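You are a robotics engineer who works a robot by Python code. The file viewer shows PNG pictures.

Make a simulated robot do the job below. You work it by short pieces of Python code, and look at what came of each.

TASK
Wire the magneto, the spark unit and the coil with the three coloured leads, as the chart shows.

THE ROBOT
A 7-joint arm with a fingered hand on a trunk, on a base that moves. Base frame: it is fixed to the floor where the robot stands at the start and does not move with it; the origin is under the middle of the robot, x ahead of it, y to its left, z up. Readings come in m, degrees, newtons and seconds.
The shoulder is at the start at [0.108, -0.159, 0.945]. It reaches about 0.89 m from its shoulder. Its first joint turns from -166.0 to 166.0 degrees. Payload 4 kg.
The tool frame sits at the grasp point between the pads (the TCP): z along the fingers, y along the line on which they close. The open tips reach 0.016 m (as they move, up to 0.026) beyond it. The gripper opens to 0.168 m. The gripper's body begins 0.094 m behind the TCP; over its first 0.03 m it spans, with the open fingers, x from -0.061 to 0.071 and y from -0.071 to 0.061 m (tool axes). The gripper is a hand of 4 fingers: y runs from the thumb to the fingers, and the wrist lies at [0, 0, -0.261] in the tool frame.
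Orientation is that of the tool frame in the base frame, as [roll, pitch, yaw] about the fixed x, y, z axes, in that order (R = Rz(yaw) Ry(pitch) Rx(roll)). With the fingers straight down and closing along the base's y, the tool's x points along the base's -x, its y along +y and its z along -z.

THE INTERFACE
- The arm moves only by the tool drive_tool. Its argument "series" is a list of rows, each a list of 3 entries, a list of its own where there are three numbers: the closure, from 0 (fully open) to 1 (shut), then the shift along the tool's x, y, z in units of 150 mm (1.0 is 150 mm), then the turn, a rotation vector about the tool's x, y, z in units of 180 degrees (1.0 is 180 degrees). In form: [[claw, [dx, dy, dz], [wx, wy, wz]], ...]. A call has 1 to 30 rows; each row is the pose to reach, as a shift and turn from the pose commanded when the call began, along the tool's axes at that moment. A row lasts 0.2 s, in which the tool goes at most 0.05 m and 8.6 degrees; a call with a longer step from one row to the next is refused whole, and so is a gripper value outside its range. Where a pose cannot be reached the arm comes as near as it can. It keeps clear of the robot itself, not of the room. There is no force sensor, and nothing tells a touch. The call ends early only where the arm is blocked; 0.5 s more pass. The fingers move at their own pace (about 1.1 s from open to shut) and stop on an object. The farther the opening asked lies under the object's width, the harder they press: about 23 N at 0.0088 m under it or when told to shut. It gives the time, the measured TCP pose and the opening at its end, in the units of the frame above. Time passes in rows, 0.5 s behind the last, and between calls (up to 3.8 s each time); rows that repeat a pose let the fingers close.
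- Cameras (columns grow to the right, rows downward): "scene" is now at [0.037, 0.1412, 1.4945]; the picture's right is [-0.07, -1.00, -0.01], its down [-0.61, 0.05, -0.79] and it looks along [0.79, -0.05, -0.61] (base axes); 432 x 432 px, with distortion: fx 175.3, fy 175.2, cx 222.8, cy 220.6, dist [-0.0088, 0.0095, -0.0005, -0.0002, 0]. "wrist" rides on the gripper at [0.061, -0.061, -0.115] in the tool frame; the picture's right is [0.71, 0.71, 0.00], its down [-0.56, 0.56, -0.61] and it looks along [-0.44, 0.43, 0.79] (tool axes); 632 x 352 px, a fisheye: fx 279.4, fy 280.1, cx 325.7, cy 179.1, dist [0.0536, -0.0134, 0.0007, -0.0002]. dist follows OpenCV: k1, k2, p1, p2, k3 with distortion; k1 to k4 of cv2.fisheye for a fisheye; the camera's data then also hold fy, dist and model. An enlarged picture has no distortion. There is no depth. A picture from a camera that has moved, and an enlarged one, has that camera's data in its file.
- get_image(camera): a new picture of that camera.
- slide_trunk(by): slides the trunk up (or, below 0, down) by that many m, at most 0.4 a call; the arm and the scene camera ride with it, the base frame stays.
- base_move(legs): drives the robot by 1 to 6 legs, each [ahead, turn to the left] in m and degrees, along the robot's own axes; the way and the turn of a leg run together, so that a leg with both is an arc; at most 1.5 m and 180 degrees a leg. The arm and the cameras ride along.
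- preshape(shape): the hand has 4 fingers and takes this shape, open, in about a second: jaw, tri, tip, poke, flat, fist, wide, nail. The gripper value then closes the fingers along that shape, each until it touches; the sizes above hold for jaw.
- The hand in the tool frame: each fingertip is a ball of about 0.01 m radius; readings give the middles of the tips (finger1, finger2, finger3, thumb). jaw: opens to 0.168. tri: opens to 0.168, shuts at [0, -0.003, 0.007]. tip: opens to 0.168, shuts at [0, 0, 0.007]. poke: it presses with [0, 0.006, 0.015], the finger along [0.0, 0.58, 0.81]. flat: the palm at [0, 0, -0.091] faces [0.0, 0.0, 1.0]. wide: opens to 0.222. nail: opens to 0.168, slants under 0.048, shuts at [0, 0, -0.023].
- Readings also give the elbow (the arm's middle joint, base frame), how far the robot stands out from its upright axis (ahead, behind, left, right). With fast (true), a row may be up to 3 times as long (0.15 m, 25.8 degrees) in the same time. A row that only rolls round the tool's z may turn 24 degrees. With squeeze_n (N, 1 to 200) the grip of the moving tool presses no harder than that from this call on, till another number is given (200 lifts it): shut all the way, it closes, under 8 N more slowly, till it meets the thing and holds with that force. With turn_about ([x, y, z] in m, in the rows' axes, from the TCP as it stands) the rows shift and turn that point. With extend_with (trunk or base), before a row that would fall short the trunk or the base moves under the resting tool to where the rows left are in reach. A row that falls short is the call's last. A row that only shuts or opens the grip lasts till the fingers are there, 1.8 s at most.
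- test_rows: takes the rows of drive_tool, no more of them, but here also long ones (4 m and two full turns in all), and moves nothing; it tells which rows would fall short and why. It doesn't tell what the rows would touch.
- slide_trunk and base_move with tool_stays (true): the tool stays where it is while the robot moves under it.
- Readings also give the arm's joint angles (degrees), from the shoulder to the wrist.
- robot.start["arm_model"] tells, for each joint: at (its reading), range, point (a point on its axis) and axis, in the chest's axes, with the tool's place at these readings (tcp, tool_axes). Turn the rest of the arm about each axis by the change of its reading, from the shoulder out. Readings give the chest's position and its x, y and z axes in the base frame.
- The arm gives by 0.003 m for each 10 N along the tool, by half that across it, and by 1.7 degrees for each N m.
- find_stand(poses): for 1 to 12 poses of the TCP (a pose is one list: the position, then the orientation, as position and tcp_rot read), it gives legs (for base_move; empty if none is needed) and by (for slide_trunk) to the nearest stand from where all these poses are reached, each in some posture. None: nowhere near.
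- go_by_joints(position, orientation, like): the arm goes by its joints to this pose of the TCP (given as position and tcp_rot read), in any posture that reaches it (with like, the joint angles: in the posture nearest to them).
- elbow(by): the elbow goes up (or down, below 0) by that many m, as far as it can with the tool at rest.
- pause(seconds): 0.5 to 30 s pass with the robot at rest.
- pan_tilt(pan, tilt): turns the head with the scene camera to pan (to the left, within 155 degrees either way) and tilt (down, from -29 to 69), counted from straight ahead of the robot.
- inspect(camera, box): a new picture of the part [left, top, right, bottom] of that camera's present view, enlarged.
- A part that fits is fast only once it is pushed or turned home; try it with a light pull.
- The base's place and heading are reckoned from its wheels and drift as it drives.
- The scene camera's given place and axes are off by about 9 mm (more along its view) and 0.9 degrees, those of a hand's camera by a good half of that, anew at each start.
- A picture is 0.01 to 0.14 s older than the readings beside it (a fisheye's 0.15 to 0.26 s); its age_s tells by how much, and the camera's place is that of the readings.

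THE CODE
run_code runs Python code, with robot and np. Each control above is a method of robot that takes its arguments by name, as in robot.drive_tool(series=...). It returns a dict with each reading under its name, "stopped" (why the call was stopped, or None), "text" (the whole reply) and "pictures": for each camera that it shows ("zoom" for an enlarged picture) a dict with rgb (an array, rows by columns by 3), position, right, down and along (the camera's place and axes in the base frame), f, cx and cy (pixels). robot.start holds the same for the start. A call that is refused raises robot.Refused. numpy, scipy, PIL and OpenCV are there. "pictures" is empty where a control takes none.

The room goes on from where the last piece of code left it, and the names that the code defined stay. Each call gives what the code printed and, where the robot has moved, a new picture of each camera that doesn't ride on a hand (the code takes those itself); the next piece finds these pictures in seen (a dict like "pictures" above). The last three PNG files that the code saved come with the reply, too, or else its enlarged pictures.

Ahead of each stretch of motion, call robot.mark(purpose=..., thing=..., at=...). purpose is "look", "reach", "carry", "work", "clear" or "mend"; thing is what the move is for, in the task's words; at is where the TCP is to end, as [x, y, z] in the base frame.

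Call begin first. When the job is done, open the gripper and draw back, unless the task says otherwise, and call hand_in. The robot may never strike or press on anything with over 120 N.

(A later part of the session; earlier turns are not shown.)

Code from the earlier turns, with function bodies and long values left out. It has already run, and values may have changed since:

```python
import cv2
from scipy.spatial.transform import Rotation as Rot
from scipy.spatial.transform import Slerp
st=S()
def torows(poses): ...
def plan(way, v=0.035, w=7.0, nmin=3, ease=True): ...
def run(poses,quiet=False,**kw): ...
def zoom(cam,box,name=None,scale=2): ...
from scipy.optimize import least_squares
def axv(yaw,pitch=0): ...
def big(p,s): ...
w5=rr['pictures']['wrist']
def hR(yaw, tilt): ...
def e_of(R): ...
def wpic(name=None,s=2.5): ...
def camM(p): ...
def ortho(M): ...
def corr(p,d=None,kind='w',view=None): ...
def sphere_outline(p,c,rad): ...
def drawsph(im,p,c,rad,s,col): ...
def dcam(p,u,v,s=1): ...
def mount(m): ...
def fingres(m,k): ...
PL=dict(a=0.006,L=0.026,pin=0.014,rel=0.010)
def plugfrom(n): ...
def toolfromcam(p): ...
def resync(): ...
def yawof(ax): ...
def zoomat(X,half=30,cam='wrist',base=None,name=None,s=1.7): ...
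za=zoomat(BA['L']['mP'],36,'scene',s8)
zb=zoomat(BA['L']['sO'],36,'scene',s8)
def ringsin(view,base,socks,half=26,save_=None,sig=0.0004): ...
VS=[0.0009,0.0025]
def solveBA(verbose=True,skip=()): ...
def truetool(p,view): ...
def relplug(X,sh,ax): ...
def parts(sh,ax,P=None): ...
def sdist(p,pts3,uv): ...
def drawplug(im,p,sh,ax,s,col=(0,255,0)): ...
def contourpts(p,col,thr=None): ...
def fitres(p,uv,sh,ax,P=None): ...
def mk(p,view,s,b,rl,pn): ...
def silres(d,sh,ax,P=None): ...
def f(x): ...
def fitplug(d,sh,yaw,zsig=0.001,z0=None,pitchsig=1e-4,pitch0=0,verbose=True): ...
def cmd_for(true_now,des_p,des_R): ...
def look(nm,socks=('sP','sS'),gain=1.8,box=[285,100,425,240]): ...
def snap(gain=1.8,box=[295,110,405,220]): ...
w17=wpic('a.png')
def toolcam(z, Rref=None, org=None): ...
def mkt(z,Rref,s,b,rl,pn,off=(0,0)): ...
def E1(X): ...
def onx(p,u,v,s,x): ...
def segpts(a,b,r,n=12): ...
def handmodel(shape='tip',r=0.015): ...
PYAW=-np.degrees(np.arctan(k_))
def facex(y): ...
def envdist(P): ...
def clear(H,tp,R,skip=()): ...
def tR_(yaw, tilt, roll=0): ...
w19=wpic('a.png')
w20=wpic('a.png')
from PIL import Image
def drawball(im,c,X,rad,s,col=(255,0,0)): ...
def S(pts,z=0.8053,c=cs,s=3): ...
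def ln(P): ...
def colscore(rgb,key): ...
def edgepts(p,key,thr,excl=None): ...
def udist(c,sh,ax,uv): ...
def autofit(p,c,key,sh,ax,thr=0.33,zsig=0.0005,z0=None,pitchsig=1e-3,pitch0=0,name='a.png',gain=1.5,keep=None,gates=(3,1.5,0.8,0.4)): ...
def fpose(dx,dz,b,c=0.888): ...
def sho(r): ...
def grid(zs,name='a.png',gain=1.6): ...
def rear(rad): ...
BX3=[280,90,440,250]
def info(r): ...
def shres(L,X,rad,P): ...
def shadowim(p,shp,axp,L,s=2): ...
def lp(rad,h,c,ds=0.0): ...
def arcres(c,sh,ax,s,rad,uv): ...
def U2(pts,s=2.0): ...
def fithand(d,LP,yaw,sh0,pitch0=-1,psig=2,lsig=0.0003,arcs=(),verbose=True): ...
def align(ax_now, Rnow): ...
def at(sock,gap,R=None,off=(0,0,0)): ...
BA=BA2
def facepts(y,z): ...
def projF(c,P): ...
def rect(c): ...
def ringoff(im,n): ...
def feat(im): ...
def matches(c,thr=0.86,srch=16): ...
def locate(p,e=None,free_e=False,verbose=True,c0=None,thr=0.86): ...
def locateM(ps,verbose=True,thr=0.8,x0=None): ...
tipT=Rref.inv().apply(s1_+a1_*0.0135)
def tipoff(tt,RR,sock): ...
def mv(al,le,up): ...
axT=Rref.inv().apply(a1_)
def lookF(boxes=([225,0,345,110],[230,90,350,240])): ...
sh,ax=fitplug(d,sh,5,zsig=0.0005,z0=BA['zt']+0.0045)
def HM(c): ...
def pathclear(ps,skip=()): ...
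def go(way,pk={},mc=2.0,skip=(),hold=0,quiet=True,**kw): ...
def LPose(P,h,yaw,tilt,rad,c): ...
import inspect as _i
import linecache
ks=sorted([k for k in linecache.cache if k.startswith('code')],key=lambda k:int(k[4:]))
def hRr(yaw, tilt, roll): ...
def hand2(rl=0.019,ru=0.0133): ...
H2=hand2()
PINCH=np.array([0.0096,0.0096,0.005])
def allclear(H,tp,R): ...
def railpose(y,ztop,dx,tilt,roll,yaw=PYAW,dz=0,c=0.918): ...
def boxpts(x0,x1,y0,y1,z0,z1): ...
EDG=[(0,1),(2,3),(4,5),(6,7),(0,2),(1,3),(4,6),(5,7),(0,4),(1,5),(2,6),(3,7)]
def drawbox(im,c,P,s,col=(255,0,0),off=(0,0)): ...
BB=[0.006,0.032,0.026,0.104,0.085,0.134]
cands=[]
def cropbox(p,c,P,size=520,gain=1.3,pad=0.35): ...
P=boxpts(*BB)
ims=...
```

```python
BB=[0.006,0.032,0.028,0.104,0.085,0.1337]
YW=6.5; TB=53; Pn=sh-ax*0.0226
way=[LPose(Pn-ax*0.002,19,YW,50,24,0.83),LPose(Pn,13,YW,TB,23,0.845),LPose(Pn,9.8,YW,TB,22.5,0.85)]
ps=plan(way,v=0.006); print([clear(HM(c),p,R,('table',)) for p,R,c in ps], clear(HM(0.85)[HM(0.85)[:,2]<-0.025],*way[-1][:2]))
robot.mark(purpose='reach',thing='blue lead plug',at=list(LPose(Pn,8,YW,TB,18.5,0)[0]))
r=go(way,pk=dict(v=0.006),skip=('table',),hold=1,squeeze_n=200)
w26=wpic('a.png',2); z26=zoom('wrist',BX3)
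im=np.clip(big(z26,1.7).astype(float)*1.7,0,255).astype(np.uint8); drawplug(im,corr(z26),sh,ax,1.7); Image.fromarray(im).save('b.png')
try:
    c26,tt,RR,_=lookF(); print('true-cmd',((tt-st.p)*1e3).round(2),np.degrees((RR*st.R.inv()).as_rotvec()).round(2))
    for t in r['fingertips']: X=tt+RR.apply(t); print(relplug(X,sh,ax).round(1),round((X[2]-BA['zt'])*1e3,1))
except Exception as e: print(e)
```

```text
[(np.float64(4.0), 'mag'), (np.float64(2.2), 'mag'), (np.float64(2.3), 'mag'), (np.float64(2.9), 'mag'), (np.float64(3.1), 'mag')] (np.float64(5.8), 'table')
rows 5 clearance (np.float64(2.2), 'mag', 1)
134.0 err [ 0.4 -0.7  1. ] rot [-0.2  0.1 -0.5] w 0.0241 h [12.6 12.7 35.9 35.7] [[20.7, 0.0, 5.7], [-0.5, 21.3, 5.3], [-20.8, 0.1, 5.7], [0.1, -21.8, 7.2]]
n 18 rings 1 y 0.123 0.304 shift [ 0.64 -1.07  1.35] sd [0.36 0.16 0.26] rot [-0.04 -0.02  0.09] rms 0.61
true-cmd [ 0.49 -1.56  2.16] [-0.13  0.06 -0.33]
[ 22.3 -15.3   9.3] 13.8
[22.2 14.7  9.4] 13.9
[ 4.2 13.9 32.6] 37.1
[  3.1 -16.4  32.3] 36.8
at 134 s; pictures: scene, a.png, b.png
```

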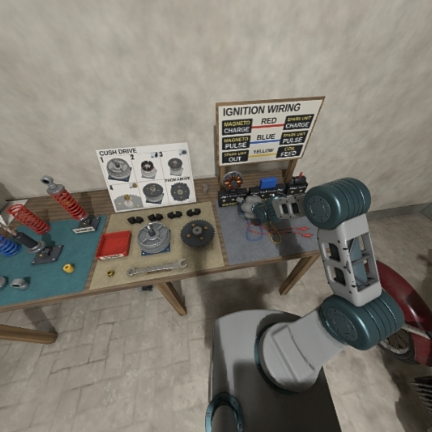

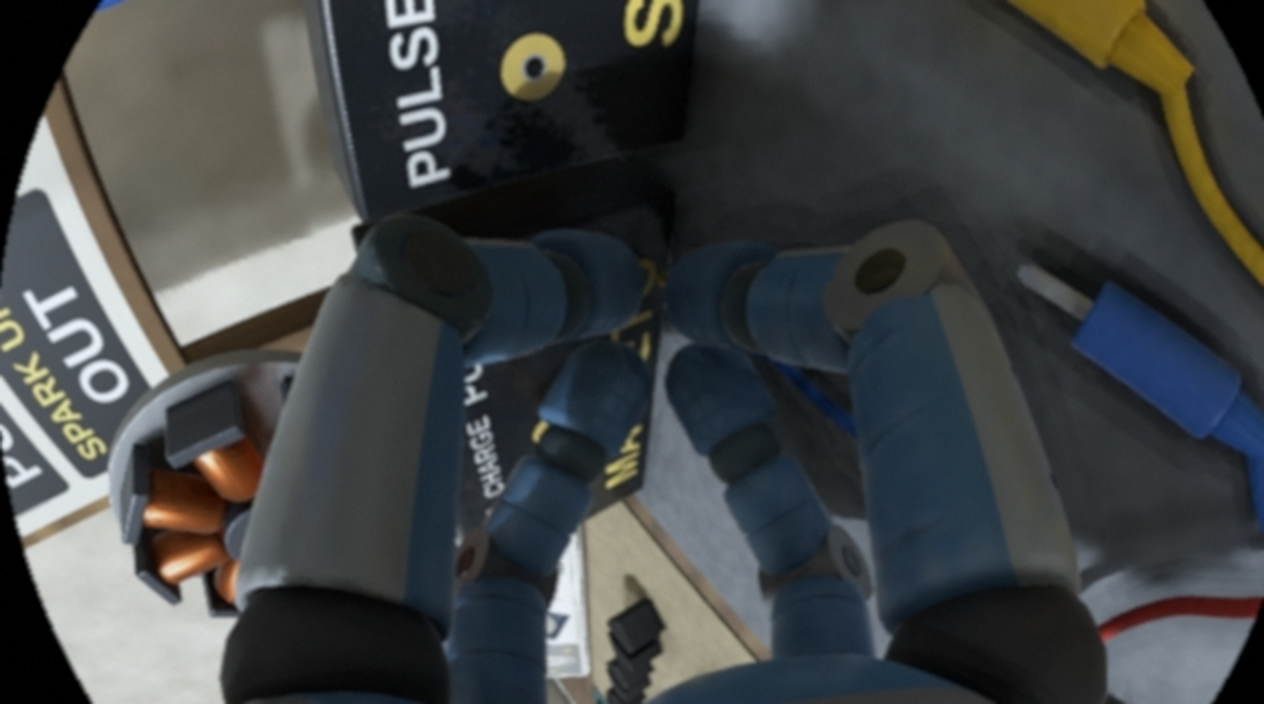

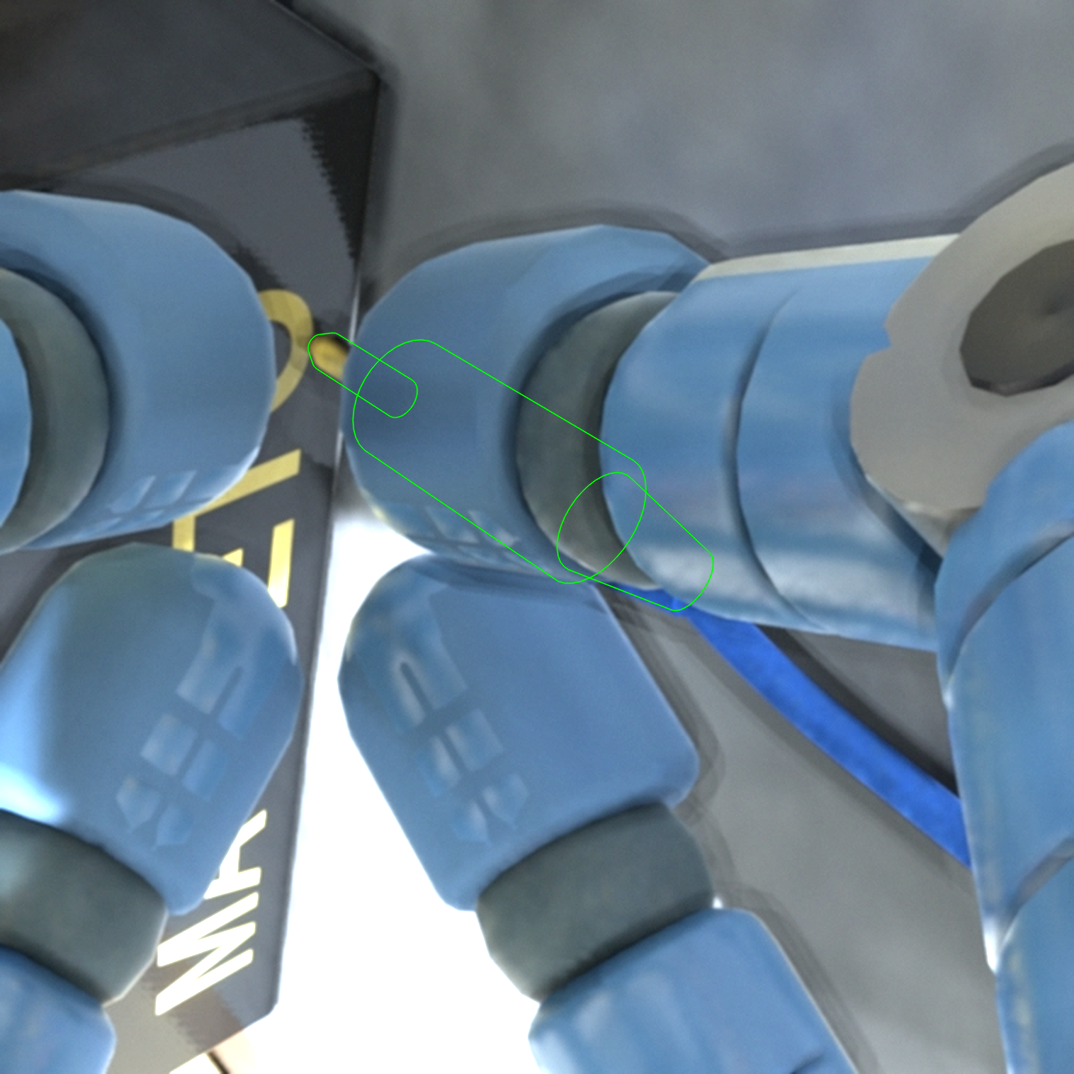

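```python
p0=st.p.copy(); R0=st.R; a0=axv(YW,0)
def rel(al,up,c,le=0): return (p0+(a0*al+np.cross([0,0,1],a0)*le+np.array([0,0,up]))*1e-3,R0,c)
r=run([rel(0,-2.2,0.85,0.1),rel(-0.3,-4.3,0.85,0.3)],quiet=True); info(r)
r=run([rel(-0.9,-5.0,0.89,0.3),rel(-1.5,-5.7,0.918,0.3)],quiet=True,squeeze_n=4); info(r); zs=[zoom('wrist',BX3)]
robot.mark(purpose='carry',thing='blue lead plug',at=list(rel(-6,6,0)[0]))
r=run([rel(-1.6,-4.4,0.918,0.3),rel(-2,-2.4,0.918,0.3),rel(-3,0.5,0.918,0.3),rel(-5,4,0.918,0.3),rel(-6.5,6.5,0.918,0.3)],quiet=True); info(r); zs.append(zoom('wrist',BX3))
grid(zs,gain=1.6); zoom('scene',[222,190,262,230],'b.png',2.5)
```

```text
134.9 err [-0.6 -1.4  2.4] rot [-0.2 -0.1 -0.4] w 0.0252 h [ 9.7  9.8 33.5 32.8] [[20.7, 0.0, 5.7], [-0.5, 21.3, 5.3], [-22.5, -0.2, 6.8], [0.1, -21.8, 7.2]]
145.1 err [-0.   0.4  1.2] rot [-0.2 -0.  -0.4] w 0.025 h [ 9.8  8.5 28.8 29.2] [[17.4, 0.1, 4.2], [0.1, 19.1, 4.7], [-15.6, -0.3, 3.9], [-0.6, -17.4, 5.4]]
146.5 err [-0.7  0.   0.4] rot [-0.2  0.1 -0.4] w 0.025 h [21.2 19.9 40.2 40.5] [[17.4, 0.1, 4.2], [0.1, 19.1, 4.7], [-15.6, -0.3, 3.9], [-0.6, -17.4, 5.4]]
at 147 s; pictures: scene, a.png, b.png
```

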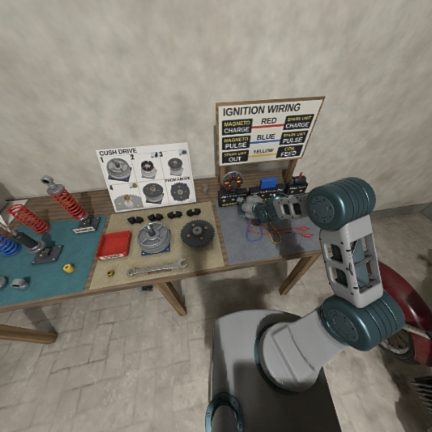

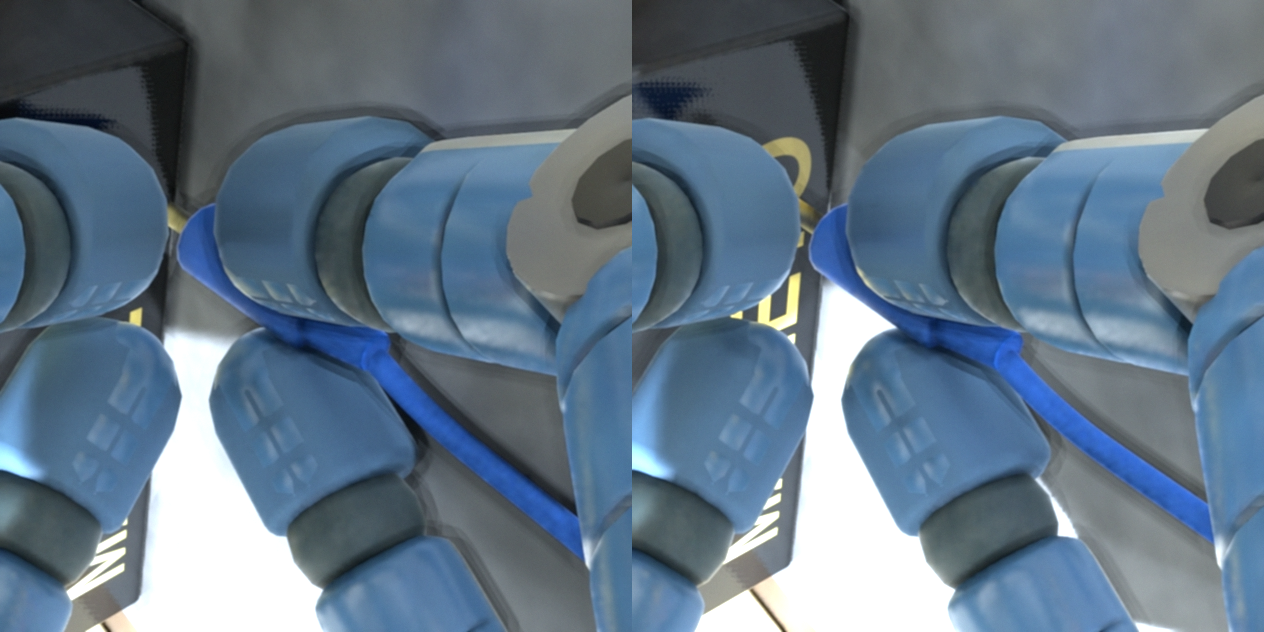

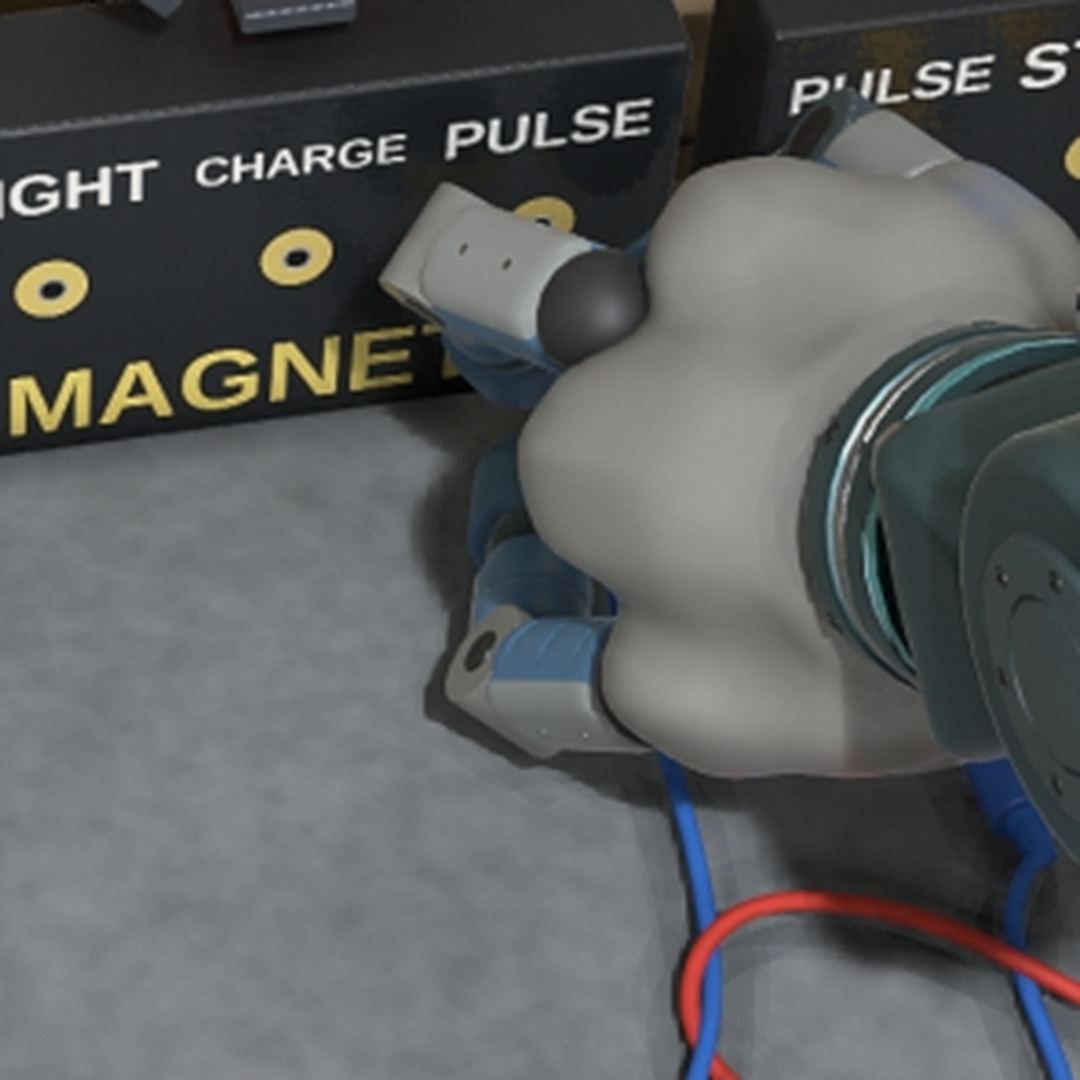

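```python
zh=zoom('wrist',[305,120,395,210]); Rref=hR(0,TB); ct=toolcam(zh,Rref)
LP=Rref.apply(np.mean(r['fingertips'][:2],axis=0)); print('lower pair',LP)
sh_h=LP+np.array([0.0226,0,-0.005]); ax_h=axv(0,0)
im=np.clip(big(zh,2).astype(float)*1.6,0,255).astype(np.uint8); Image.fromarray(im).save('b.png'); drawplug(im,ct,sh_h,ax_h,2)
for t in r['fingertips']: drawball(im,ct,Rref.apply(t),0.00945,2)
Image.fromarray(im).save('a.png')
sc=colscore(zh['rgb'],'b'); Image.fromarray(np.clip(sc*400,0,255).astype(np.uint8)).resize((1264,1264)).save('c.png')
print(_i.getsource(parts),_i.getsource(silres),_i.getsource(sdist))
```

```text
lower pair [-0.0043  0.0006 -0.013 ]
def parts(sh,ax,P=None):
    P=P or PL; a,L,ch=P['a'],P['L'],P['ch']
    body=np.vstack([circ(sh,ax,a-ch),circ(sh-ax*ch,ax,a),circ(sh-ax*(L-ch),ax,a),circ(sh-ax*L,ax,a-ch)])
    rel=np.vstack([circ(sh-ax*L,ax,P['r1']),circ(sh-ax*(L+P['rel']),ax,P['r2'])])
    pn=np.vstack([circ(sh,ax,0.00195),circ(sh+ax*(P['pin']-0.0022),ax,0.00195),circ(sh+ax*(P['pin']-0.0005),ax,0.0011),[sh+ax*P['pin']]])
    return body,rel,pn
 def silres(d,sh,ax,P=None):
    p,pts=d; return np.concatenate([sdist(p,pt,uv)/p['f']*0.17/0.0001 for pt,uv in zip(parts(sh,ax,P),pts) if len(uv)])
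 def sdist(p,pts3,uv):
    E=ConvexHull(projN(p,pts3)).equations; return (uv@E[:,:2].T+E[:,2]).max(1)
at 149 s; pictures: b.png, a.png, c.png
```

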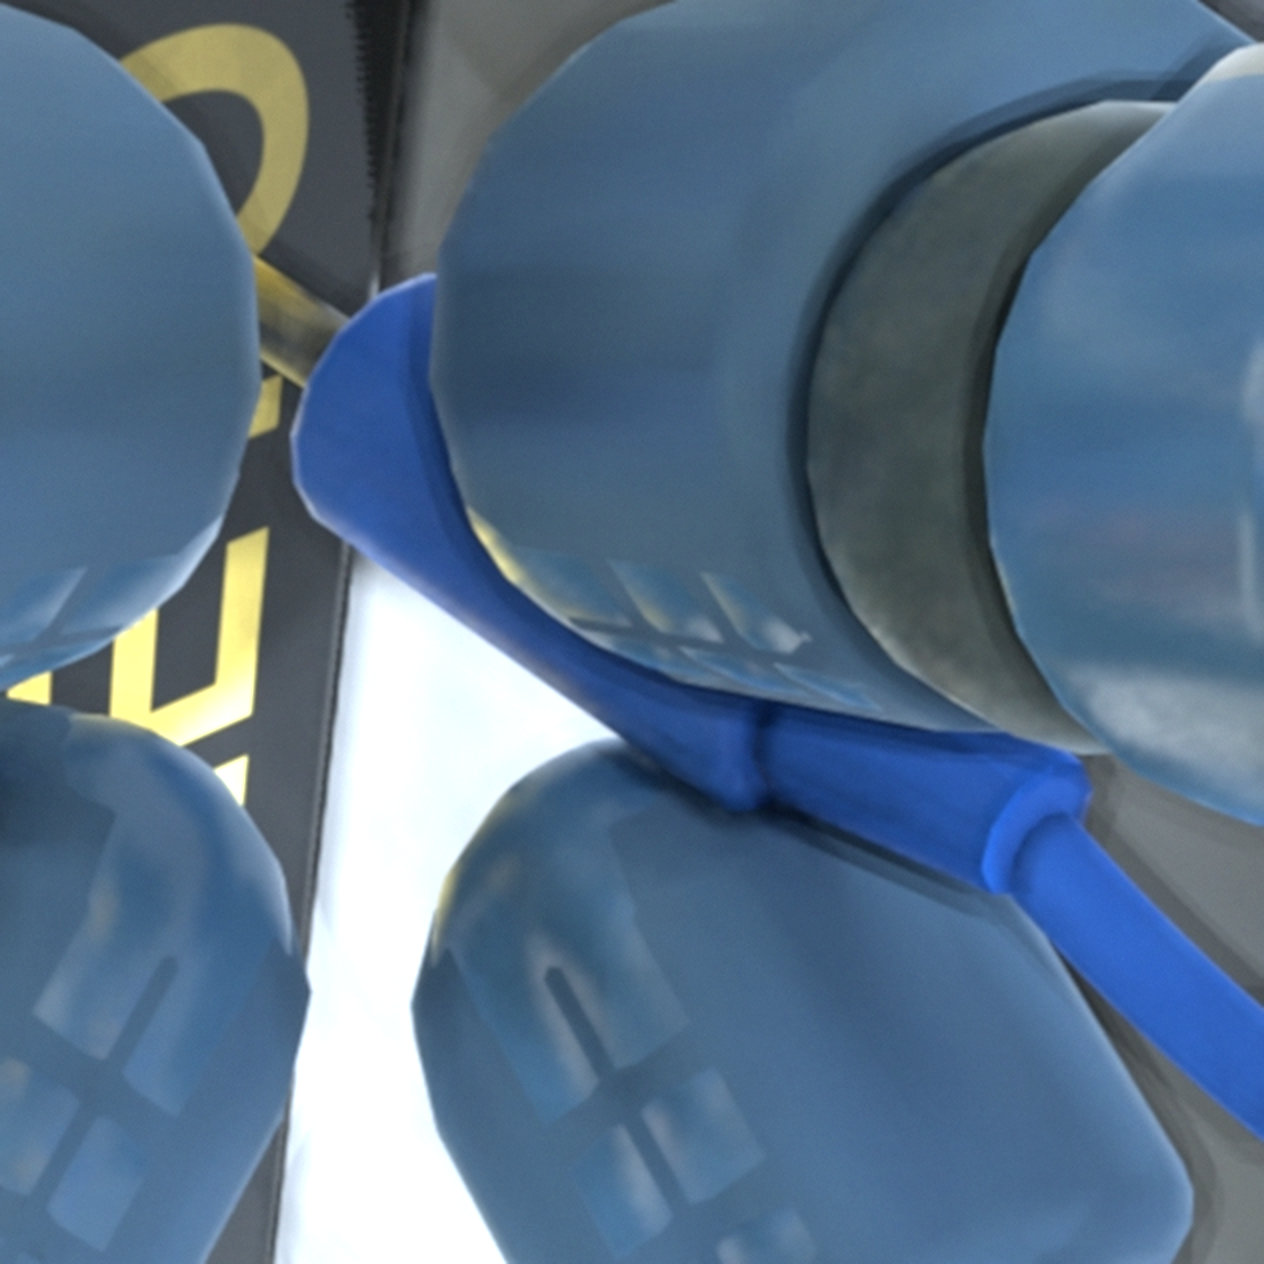

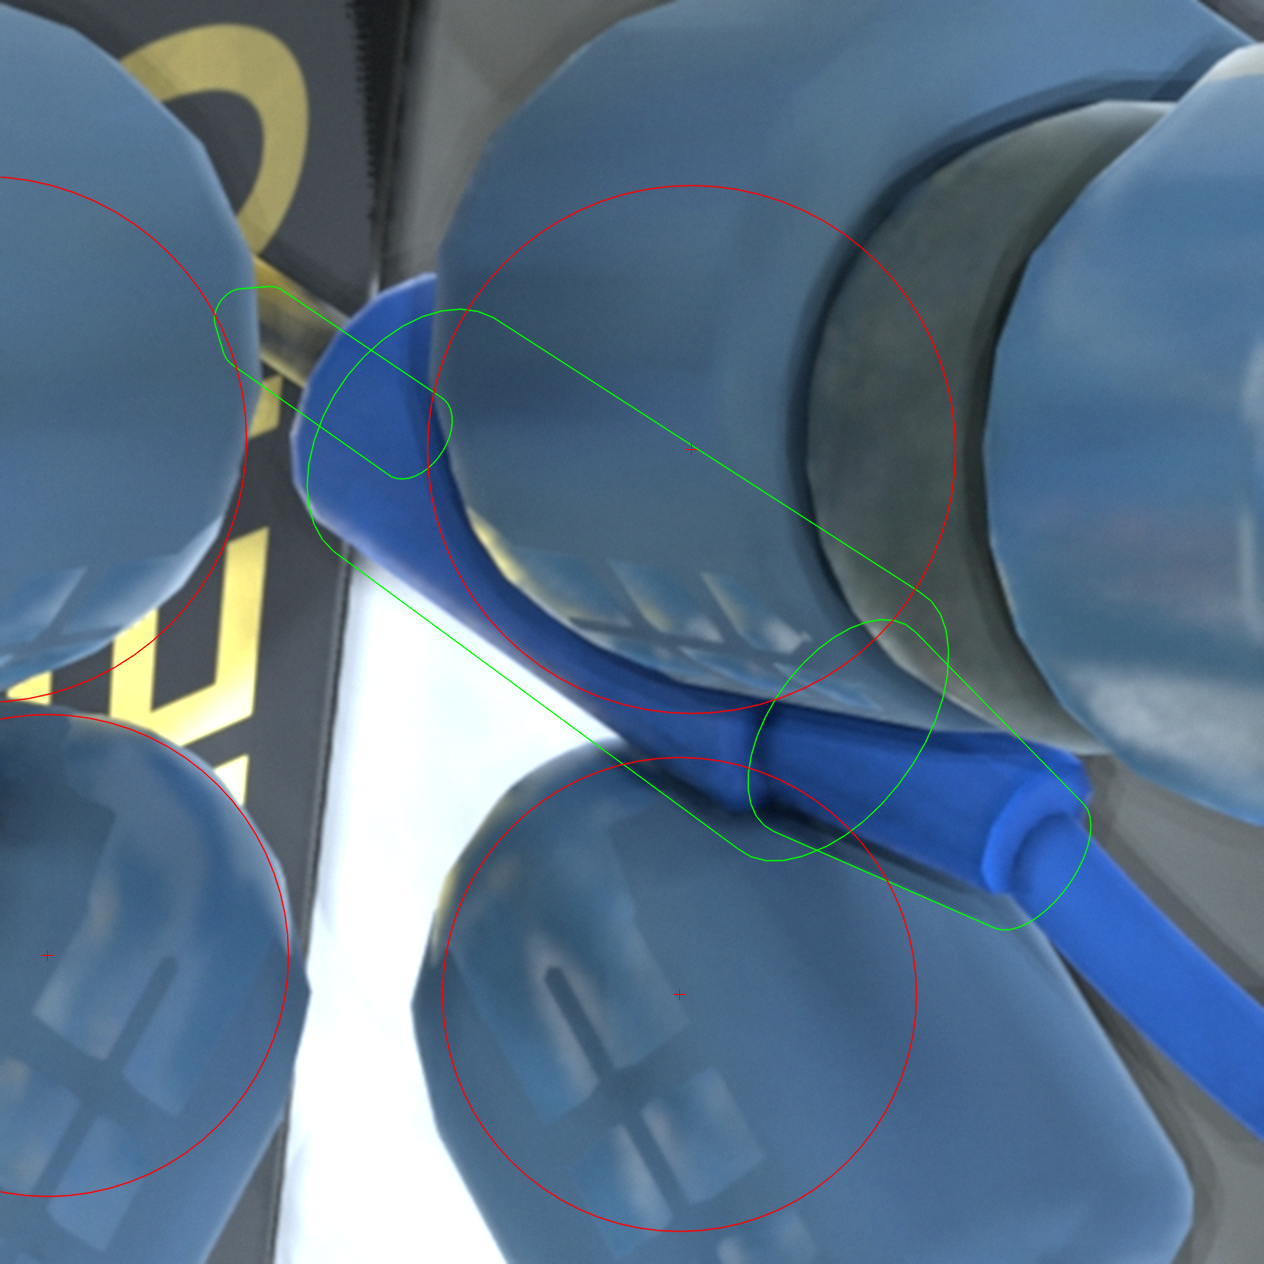

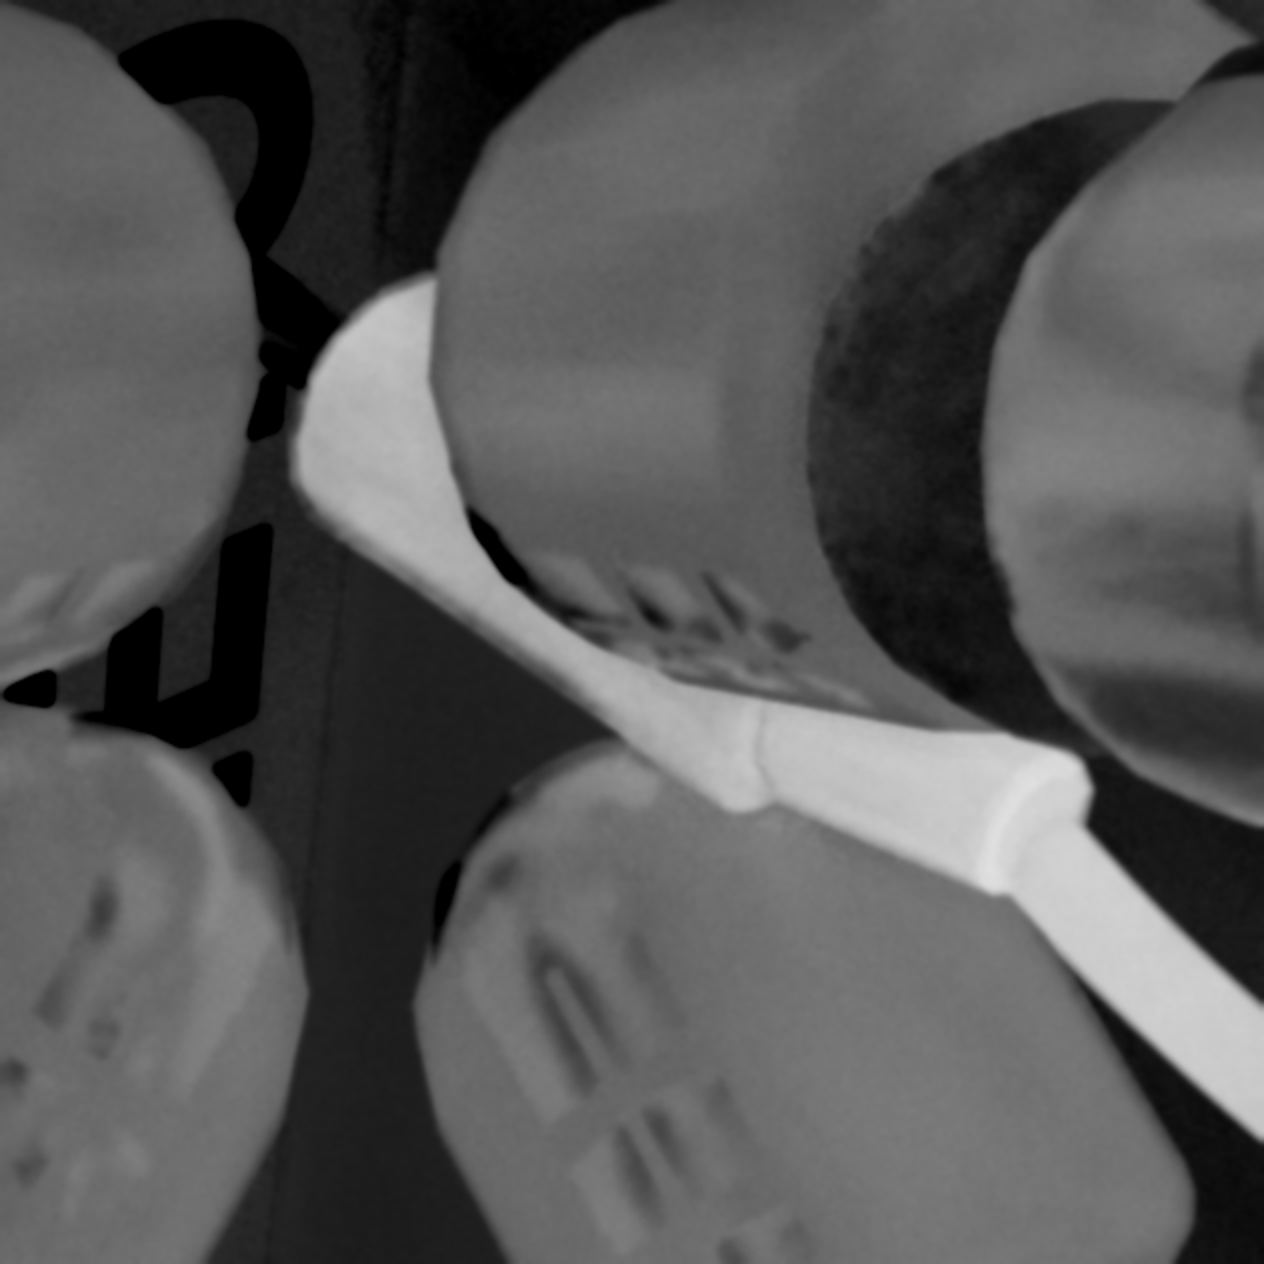

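```python
HB=[305,120,395,210]
def inhand(z,key,sh0,ax0,Rref,lat0=0.0,lsig=0.0003,thr=None,name='a.png',gates=(2.0,1.0,0.5,0.3),pitchsig=5,yawsig=3,gain=1.6):
    # fit in a frame fixed to the hand (Rref turns tool axes so that the plug lies along x)
    c=toolcam(z,Rref); sc=colscore(z['rgb'],key)
    if thr is None: thr={'b':0.39,'y':0.4,'r':0.4}[key]
    E=edgepts(z,key,thr); x=np.r_[sh0*1e3,yawof(ax0),np.degrees(np.arcsin(ax0[2]))]; mm=0.155/c['f']*1e3
    # an edge counts only if its normal agrees with the model's there
    g=cv2.GaussianBlur(sc,(0,0),2.0); gx=cv2.Sobel(g,cv2.CV_32F,1,0); gy=cv2.Sobel(g,cv2.CV_32F,0,1); I=np.round(E).astype(int).clip(0,sc.shape[0]-1)
    N=-np.c_[gx[I[:,1],I[:,0]],gy[I[:,1],I[:,0]]]; N/=np.linalg.norm(N,axis=1)[:,None]+1e-9
    for gate in gates:
        s_,a=x[:3]*1e-3,axv(*x[3:]); d0=udist(c,s_,a,E); dn=udist(c,s_,a,E+N)-d0
        U=E[(np.abs(d0)*mm<gate)&(dn>0.93)]; gg=gate/3
        def f(x):
            s_,a=x[:3]*1e-3,axv(*x[3:]); e=udist(c,s_,a,U)*mm; e=np.sign(e)*gg*np.sqrt(np.log1p((e/gg)**2))
            return np.r_[e/0.5,((s_-a*0.0226)[1]-lat0)/lsig,x[4]/pitchsig,x[3]/yawsig]
        so=least_squares(f,x,diff_step=None,x_scale=[1,1,1,2,2]); x=so.x
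    s_,a=x[:3]*1e-3,axv(*x[3:]); sd=np.sqrt(np.diag(np.linalg.inv(so.jac.T@so.jac)))
    print('sh',x[:3].round(2),'yaw,pitch',x[3:].round(1),'sd',sd.round(2),'n',len(U),'rms',round(float(np.std(so.fun[:-3]))*0.5,2),'tip',((s_+a*0.0135)*1e3).round(2),'at s=22.6',((s_-a*0.0226)*1e3).round(2))
    if name:
        im=np.clip(big(z,1.8).astype(float)*gain,0,255).astype(np.uint8); drawplug(im,c,s_,a,1.8)
        for u,v in (U+.5)*1.8-.5: cv2.circle(im,(int(u),int(v)),1,(255,0,255),-1)
        Image.fromarray(im).save(name)
    return s_,a
for l,ls in ((0,0.003),(0.0006,0.0001),(0,0.0001)):
    s1,a1=inhand(zh,'b',sh_h+[0,0,-0.0008],ax_h,Rref,l,ls)
print(PL)
```

```text
sh [ 18.62  -1.42 -18.12] yaw,pitch [-0.9 -0.4] sd [1.39 0.99 0.9  1.45 1.52] n 194 rms 0.07 tip [ 32.12  -1.62 -18.22] at s=22.6 [ -3.97  -1.08 -17.95]
sh [ 20.15  -0.34 -19.1 ] yaw,pitch [-2.4  1.2] sd [0.17 0.22 0.2  0.55 0.52] n 195 rms 0.08 tip [ 33.63  -0.91 -18.82] at s=22.6 [ -2.43   0.6  -19.56]
sh [ 19.61  -0.73 -18.75] yaw,pitch [-1.8  0.6] sd [0.17 0.21 0.19 0.52 0.49] n 194 rms 0.07 tip [ 33.1   -1.16 -18.61] at s=22.6 [ -2.98  -0.   -18.98]
{'a': np.float64(0.00588152870550011), 'L': np.float64(0.025646676984291423), 'pin': np.float64(0.013316656813043117), 'rel': np.float64(0.010234463728471128), 'ch': np.float64(0.0002629340857218077), 'r1': np.float64(0.004592880984351045), 'r2': np.float64(0.0027318189267205003)}
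at 149 s; pictures: a.png
```

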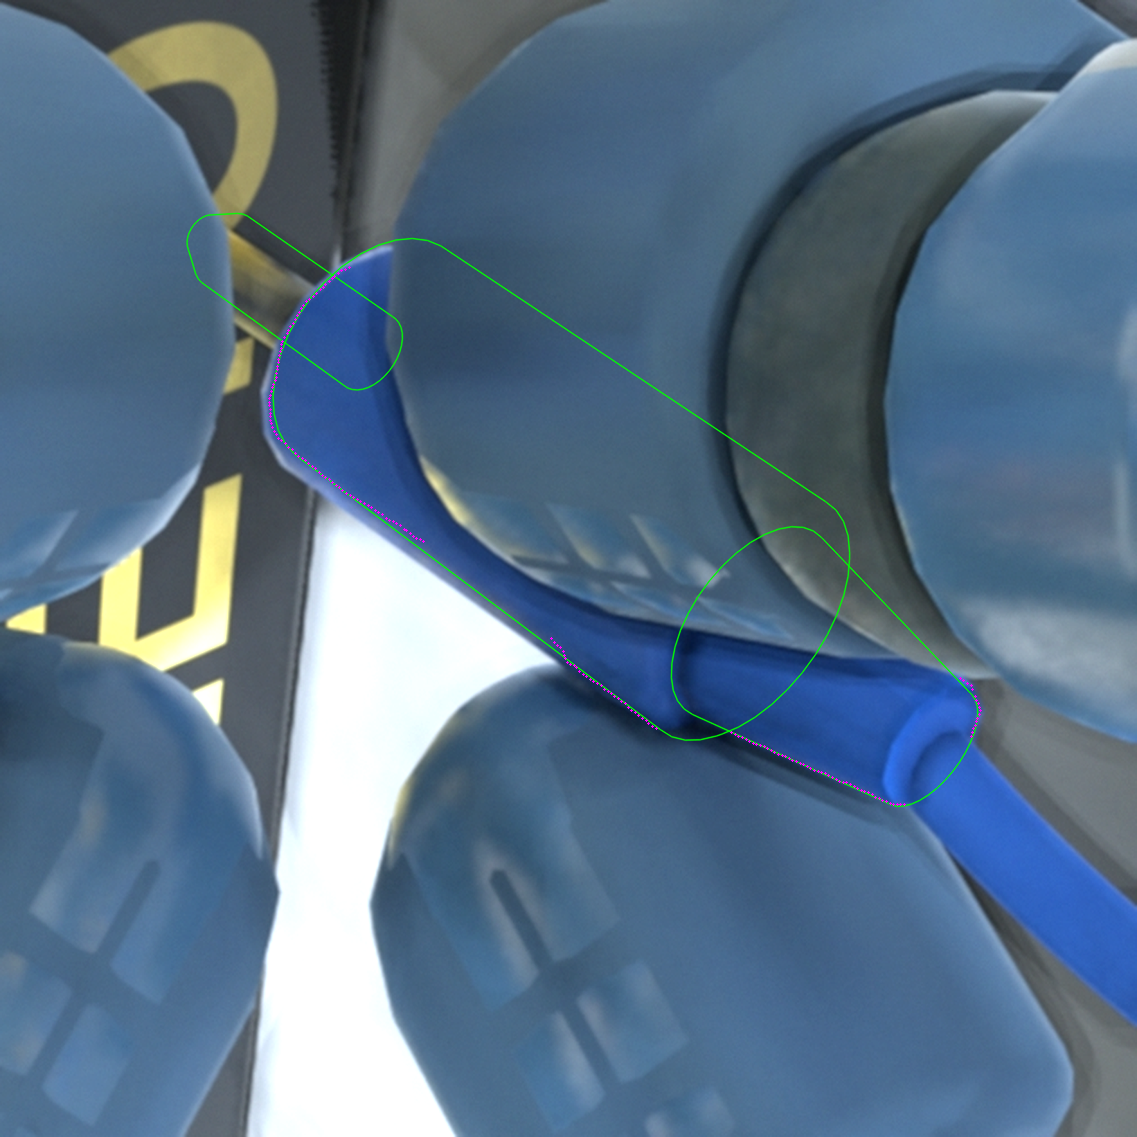

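```python
_envdist0=envdist
def plugspheres(shT,axT): return np.vstack([segpts(shT-axT*0.022,shT-axT*0.003,0.0055,5),segpts(shT,shT+axT*0.0115,0.002,5)])
def setplug(s_,a_,Rref):
    global shT,axT,tipT,HP
    shT=Rref.inv().apply(s_); axT=Rref.inv().apply(a_); tipT=shT+axT*0.0134; HP=plugspheres(shT,axT)
def plugclear(ps,skip=()): return min((clear(HP,p,R,skip)+(i,) for i,(p,R,c) in enumerate(ps)),key=lambda a:a[0])
setplug(np.array([19.2,-0.7,-18.4])*1e-3,axv(-1.5,0.3),Rref)
AXP=shT-axT*0.0232     # plug's axis at the pinch
def PP(X,R,c=None): return (np.array(X,float)-R.apply(AXP),R,st.c if c is None else c)
def XB(dx,y,h): return np.array([facex(y)+dx*1e-3,y,BA['zt']+h*1e-3])
Rr=hRr(PYAW+1.5,TB,21); Rnow=st.R; sl=Slerp([0,1],Rot.concatenate([Rnow,Rr]))
print('now',(st.p+st.R.apply(AXP)-XB(0,0.2,0))*1e3)
hov=PP(XB(12,0.1025,133.7+4.3+8),Rr)
way=[PP(XB(-49,0.182,60),sl(0.25)),PP(XB(-45,0.145,122),sl(0.65)),PP(XB(-24,0.115,151),sl(0.92)),PP(XB(5,0.1035,151),Rr),hov]
ps=plan(way,v=0.016); print(len(ps),plugclear(ps),pathclear(ps))
robot.mark(purpose='carry',thing='blue lead plug, to seat it in the fingers on the block edge',at=list(hov[0]))
r=go(way,pk=dict(v=0.016),hold=2,mc=1.0)
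w27=wpic(); im=np.clip(big(w27,2.4).astype(float)*1.3,0,255).astype(np.uint8); drawbox(im,corr(w27),boxpts(*BB),2.4); Image.fromarray(im).save('a.png')
z27=zoom('wrist',BX3); im=np.clip(big(z27,1.8).astype(float)*1.3,0,255).astype(np.uint8); drawbox(im,corr(z27),boxpts(*BB),1.8); drawplug(im,toolcam(z27,Rref),Rref.apply(shT),Rref.apply(axT),1.8); Image.fromarray(im).save('b.png')
zs27=zoomat(XB(12,0.1025,140),20,'scene'); im=big(zs27,2.5); cs=corr(zs27,kind='s',view='s8'); drawbox(im,cs,boxpts(*BB),2.5); drawplug(im,cs,st.p+st.R.apply(shT),st.R.apply(axT),2.5); Image.fromarray(im).save('c.png')
```

```text
now [-41.7985   0.7415  14.6974]
15 (np.float64(6.5), 'mag', 0) (np.float64(5.9), 'blue', 14)
rows 15 clearance (np.float64(5.9), 'blue', 14)
153.0 err [ 0.  -3.4  0. ] rot [ 0.2  0.1 -0.3] w 0.025 h [156.1 145.8 165.6 174. ] [[17.4, 0.1, 4.2], [0.1, 19.1, 4.7], [-15.6, -0.3, 3.9], [-0.6, -17.4, 5.4]]
at 155 s; pictures: scene, a.png, b.png, c.png
```

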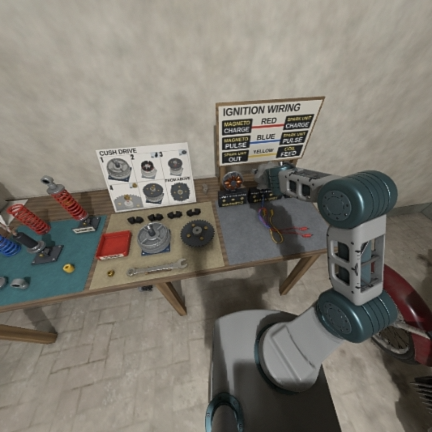

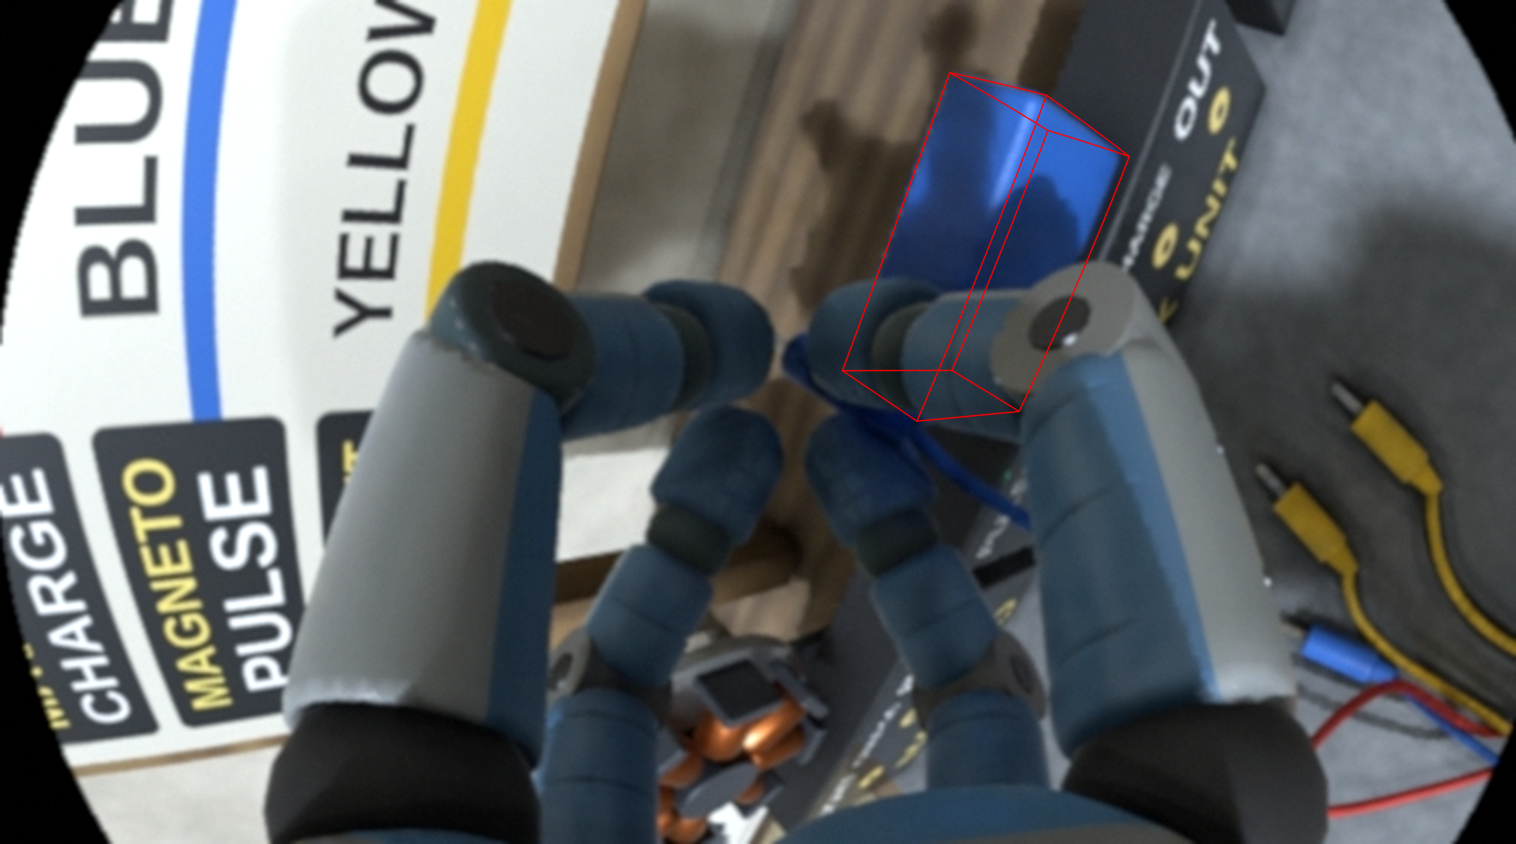

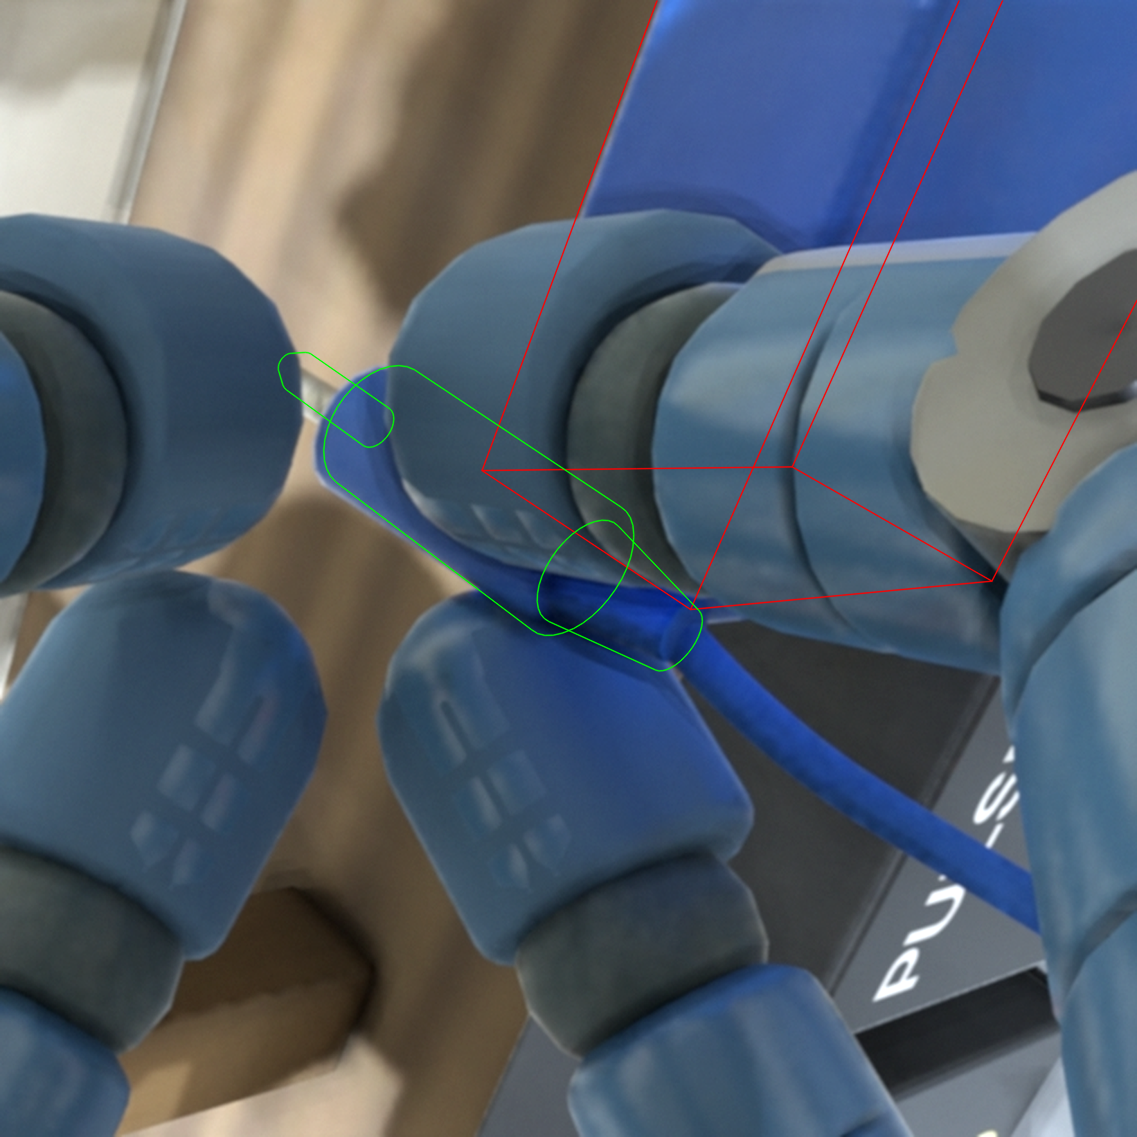

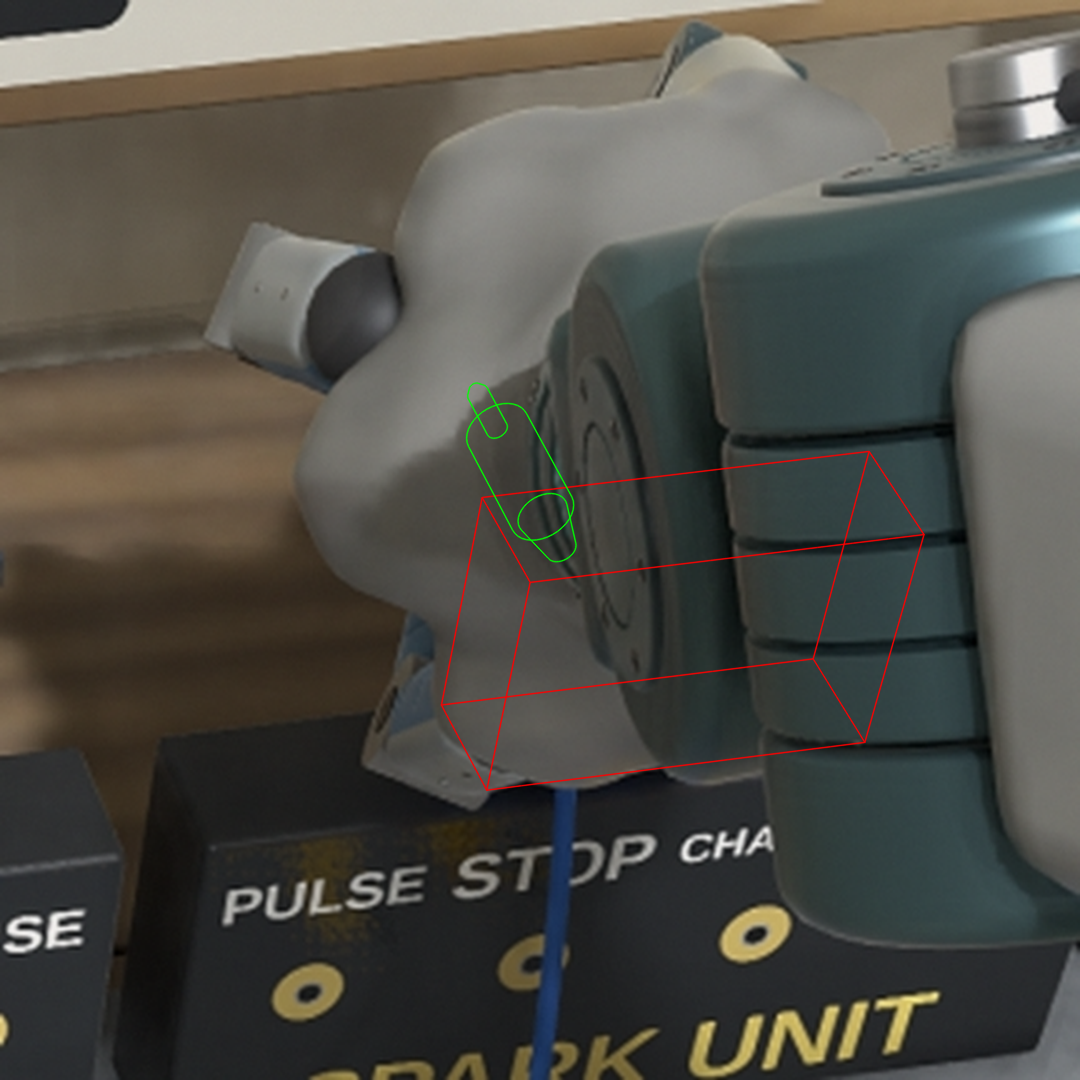

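```python
try:
    c27,tt,RR,_=lookF(([440,0,540,130],[370,190,450,270])); print('true-cmd',((tt-st.p)*1e3).round(2),np.degrees((RR*st.R.inv()).as_rotvec()).round(2))
except Exception as e: print('fail',e); c27=corr(w27)
zk=zoom('wrist',[380,10,490,120])
def withpose(z,c):
    q=dict(z); base=corr(z); 
    for k in ('position','right','down','along'): q[k]=c[k]
    return q
print(np.round(camM(zk)-camM(w27),4))
im=np.clip(big(zk,1.9).astype(float)*1.3,0,255).astype(np.uint8); drawbox(im,withpose(zk,c27),boxpts(*BB),1.9); drawbox(im,withpose(zk,c27),boxpts(0,0.032,-0.028,0.160,0,0.085),1.9,(0,255,0)); Image.fromarray(im).save('a.png')
print('plug at',((tt+RR.apply(AXP)-XB(0,0.104,133.7))*1e3).round(1))
s=zoom('scene',[200,170,300,270],'b.png',2.5)
```

```text
n 26 rings 2 y -0.016 0.2 shift [-0.6  -1.58 -0.13] sd [0.17 0.34 0.21] rot [ 0.13 -0.01 -0.02] rms 0.4
true-cmd [-1.28 -2.63 -0.04] [ 0.34  0.15 -0.28]
[[ 0.     -0.0001  0.    ]
 [ 0.0001  0.      0.0001]
 [-0.0001  0.      0.    ]]
plug at [10.6 -4.  12.2]
at 160 s; pictures: a.png, b.png
```

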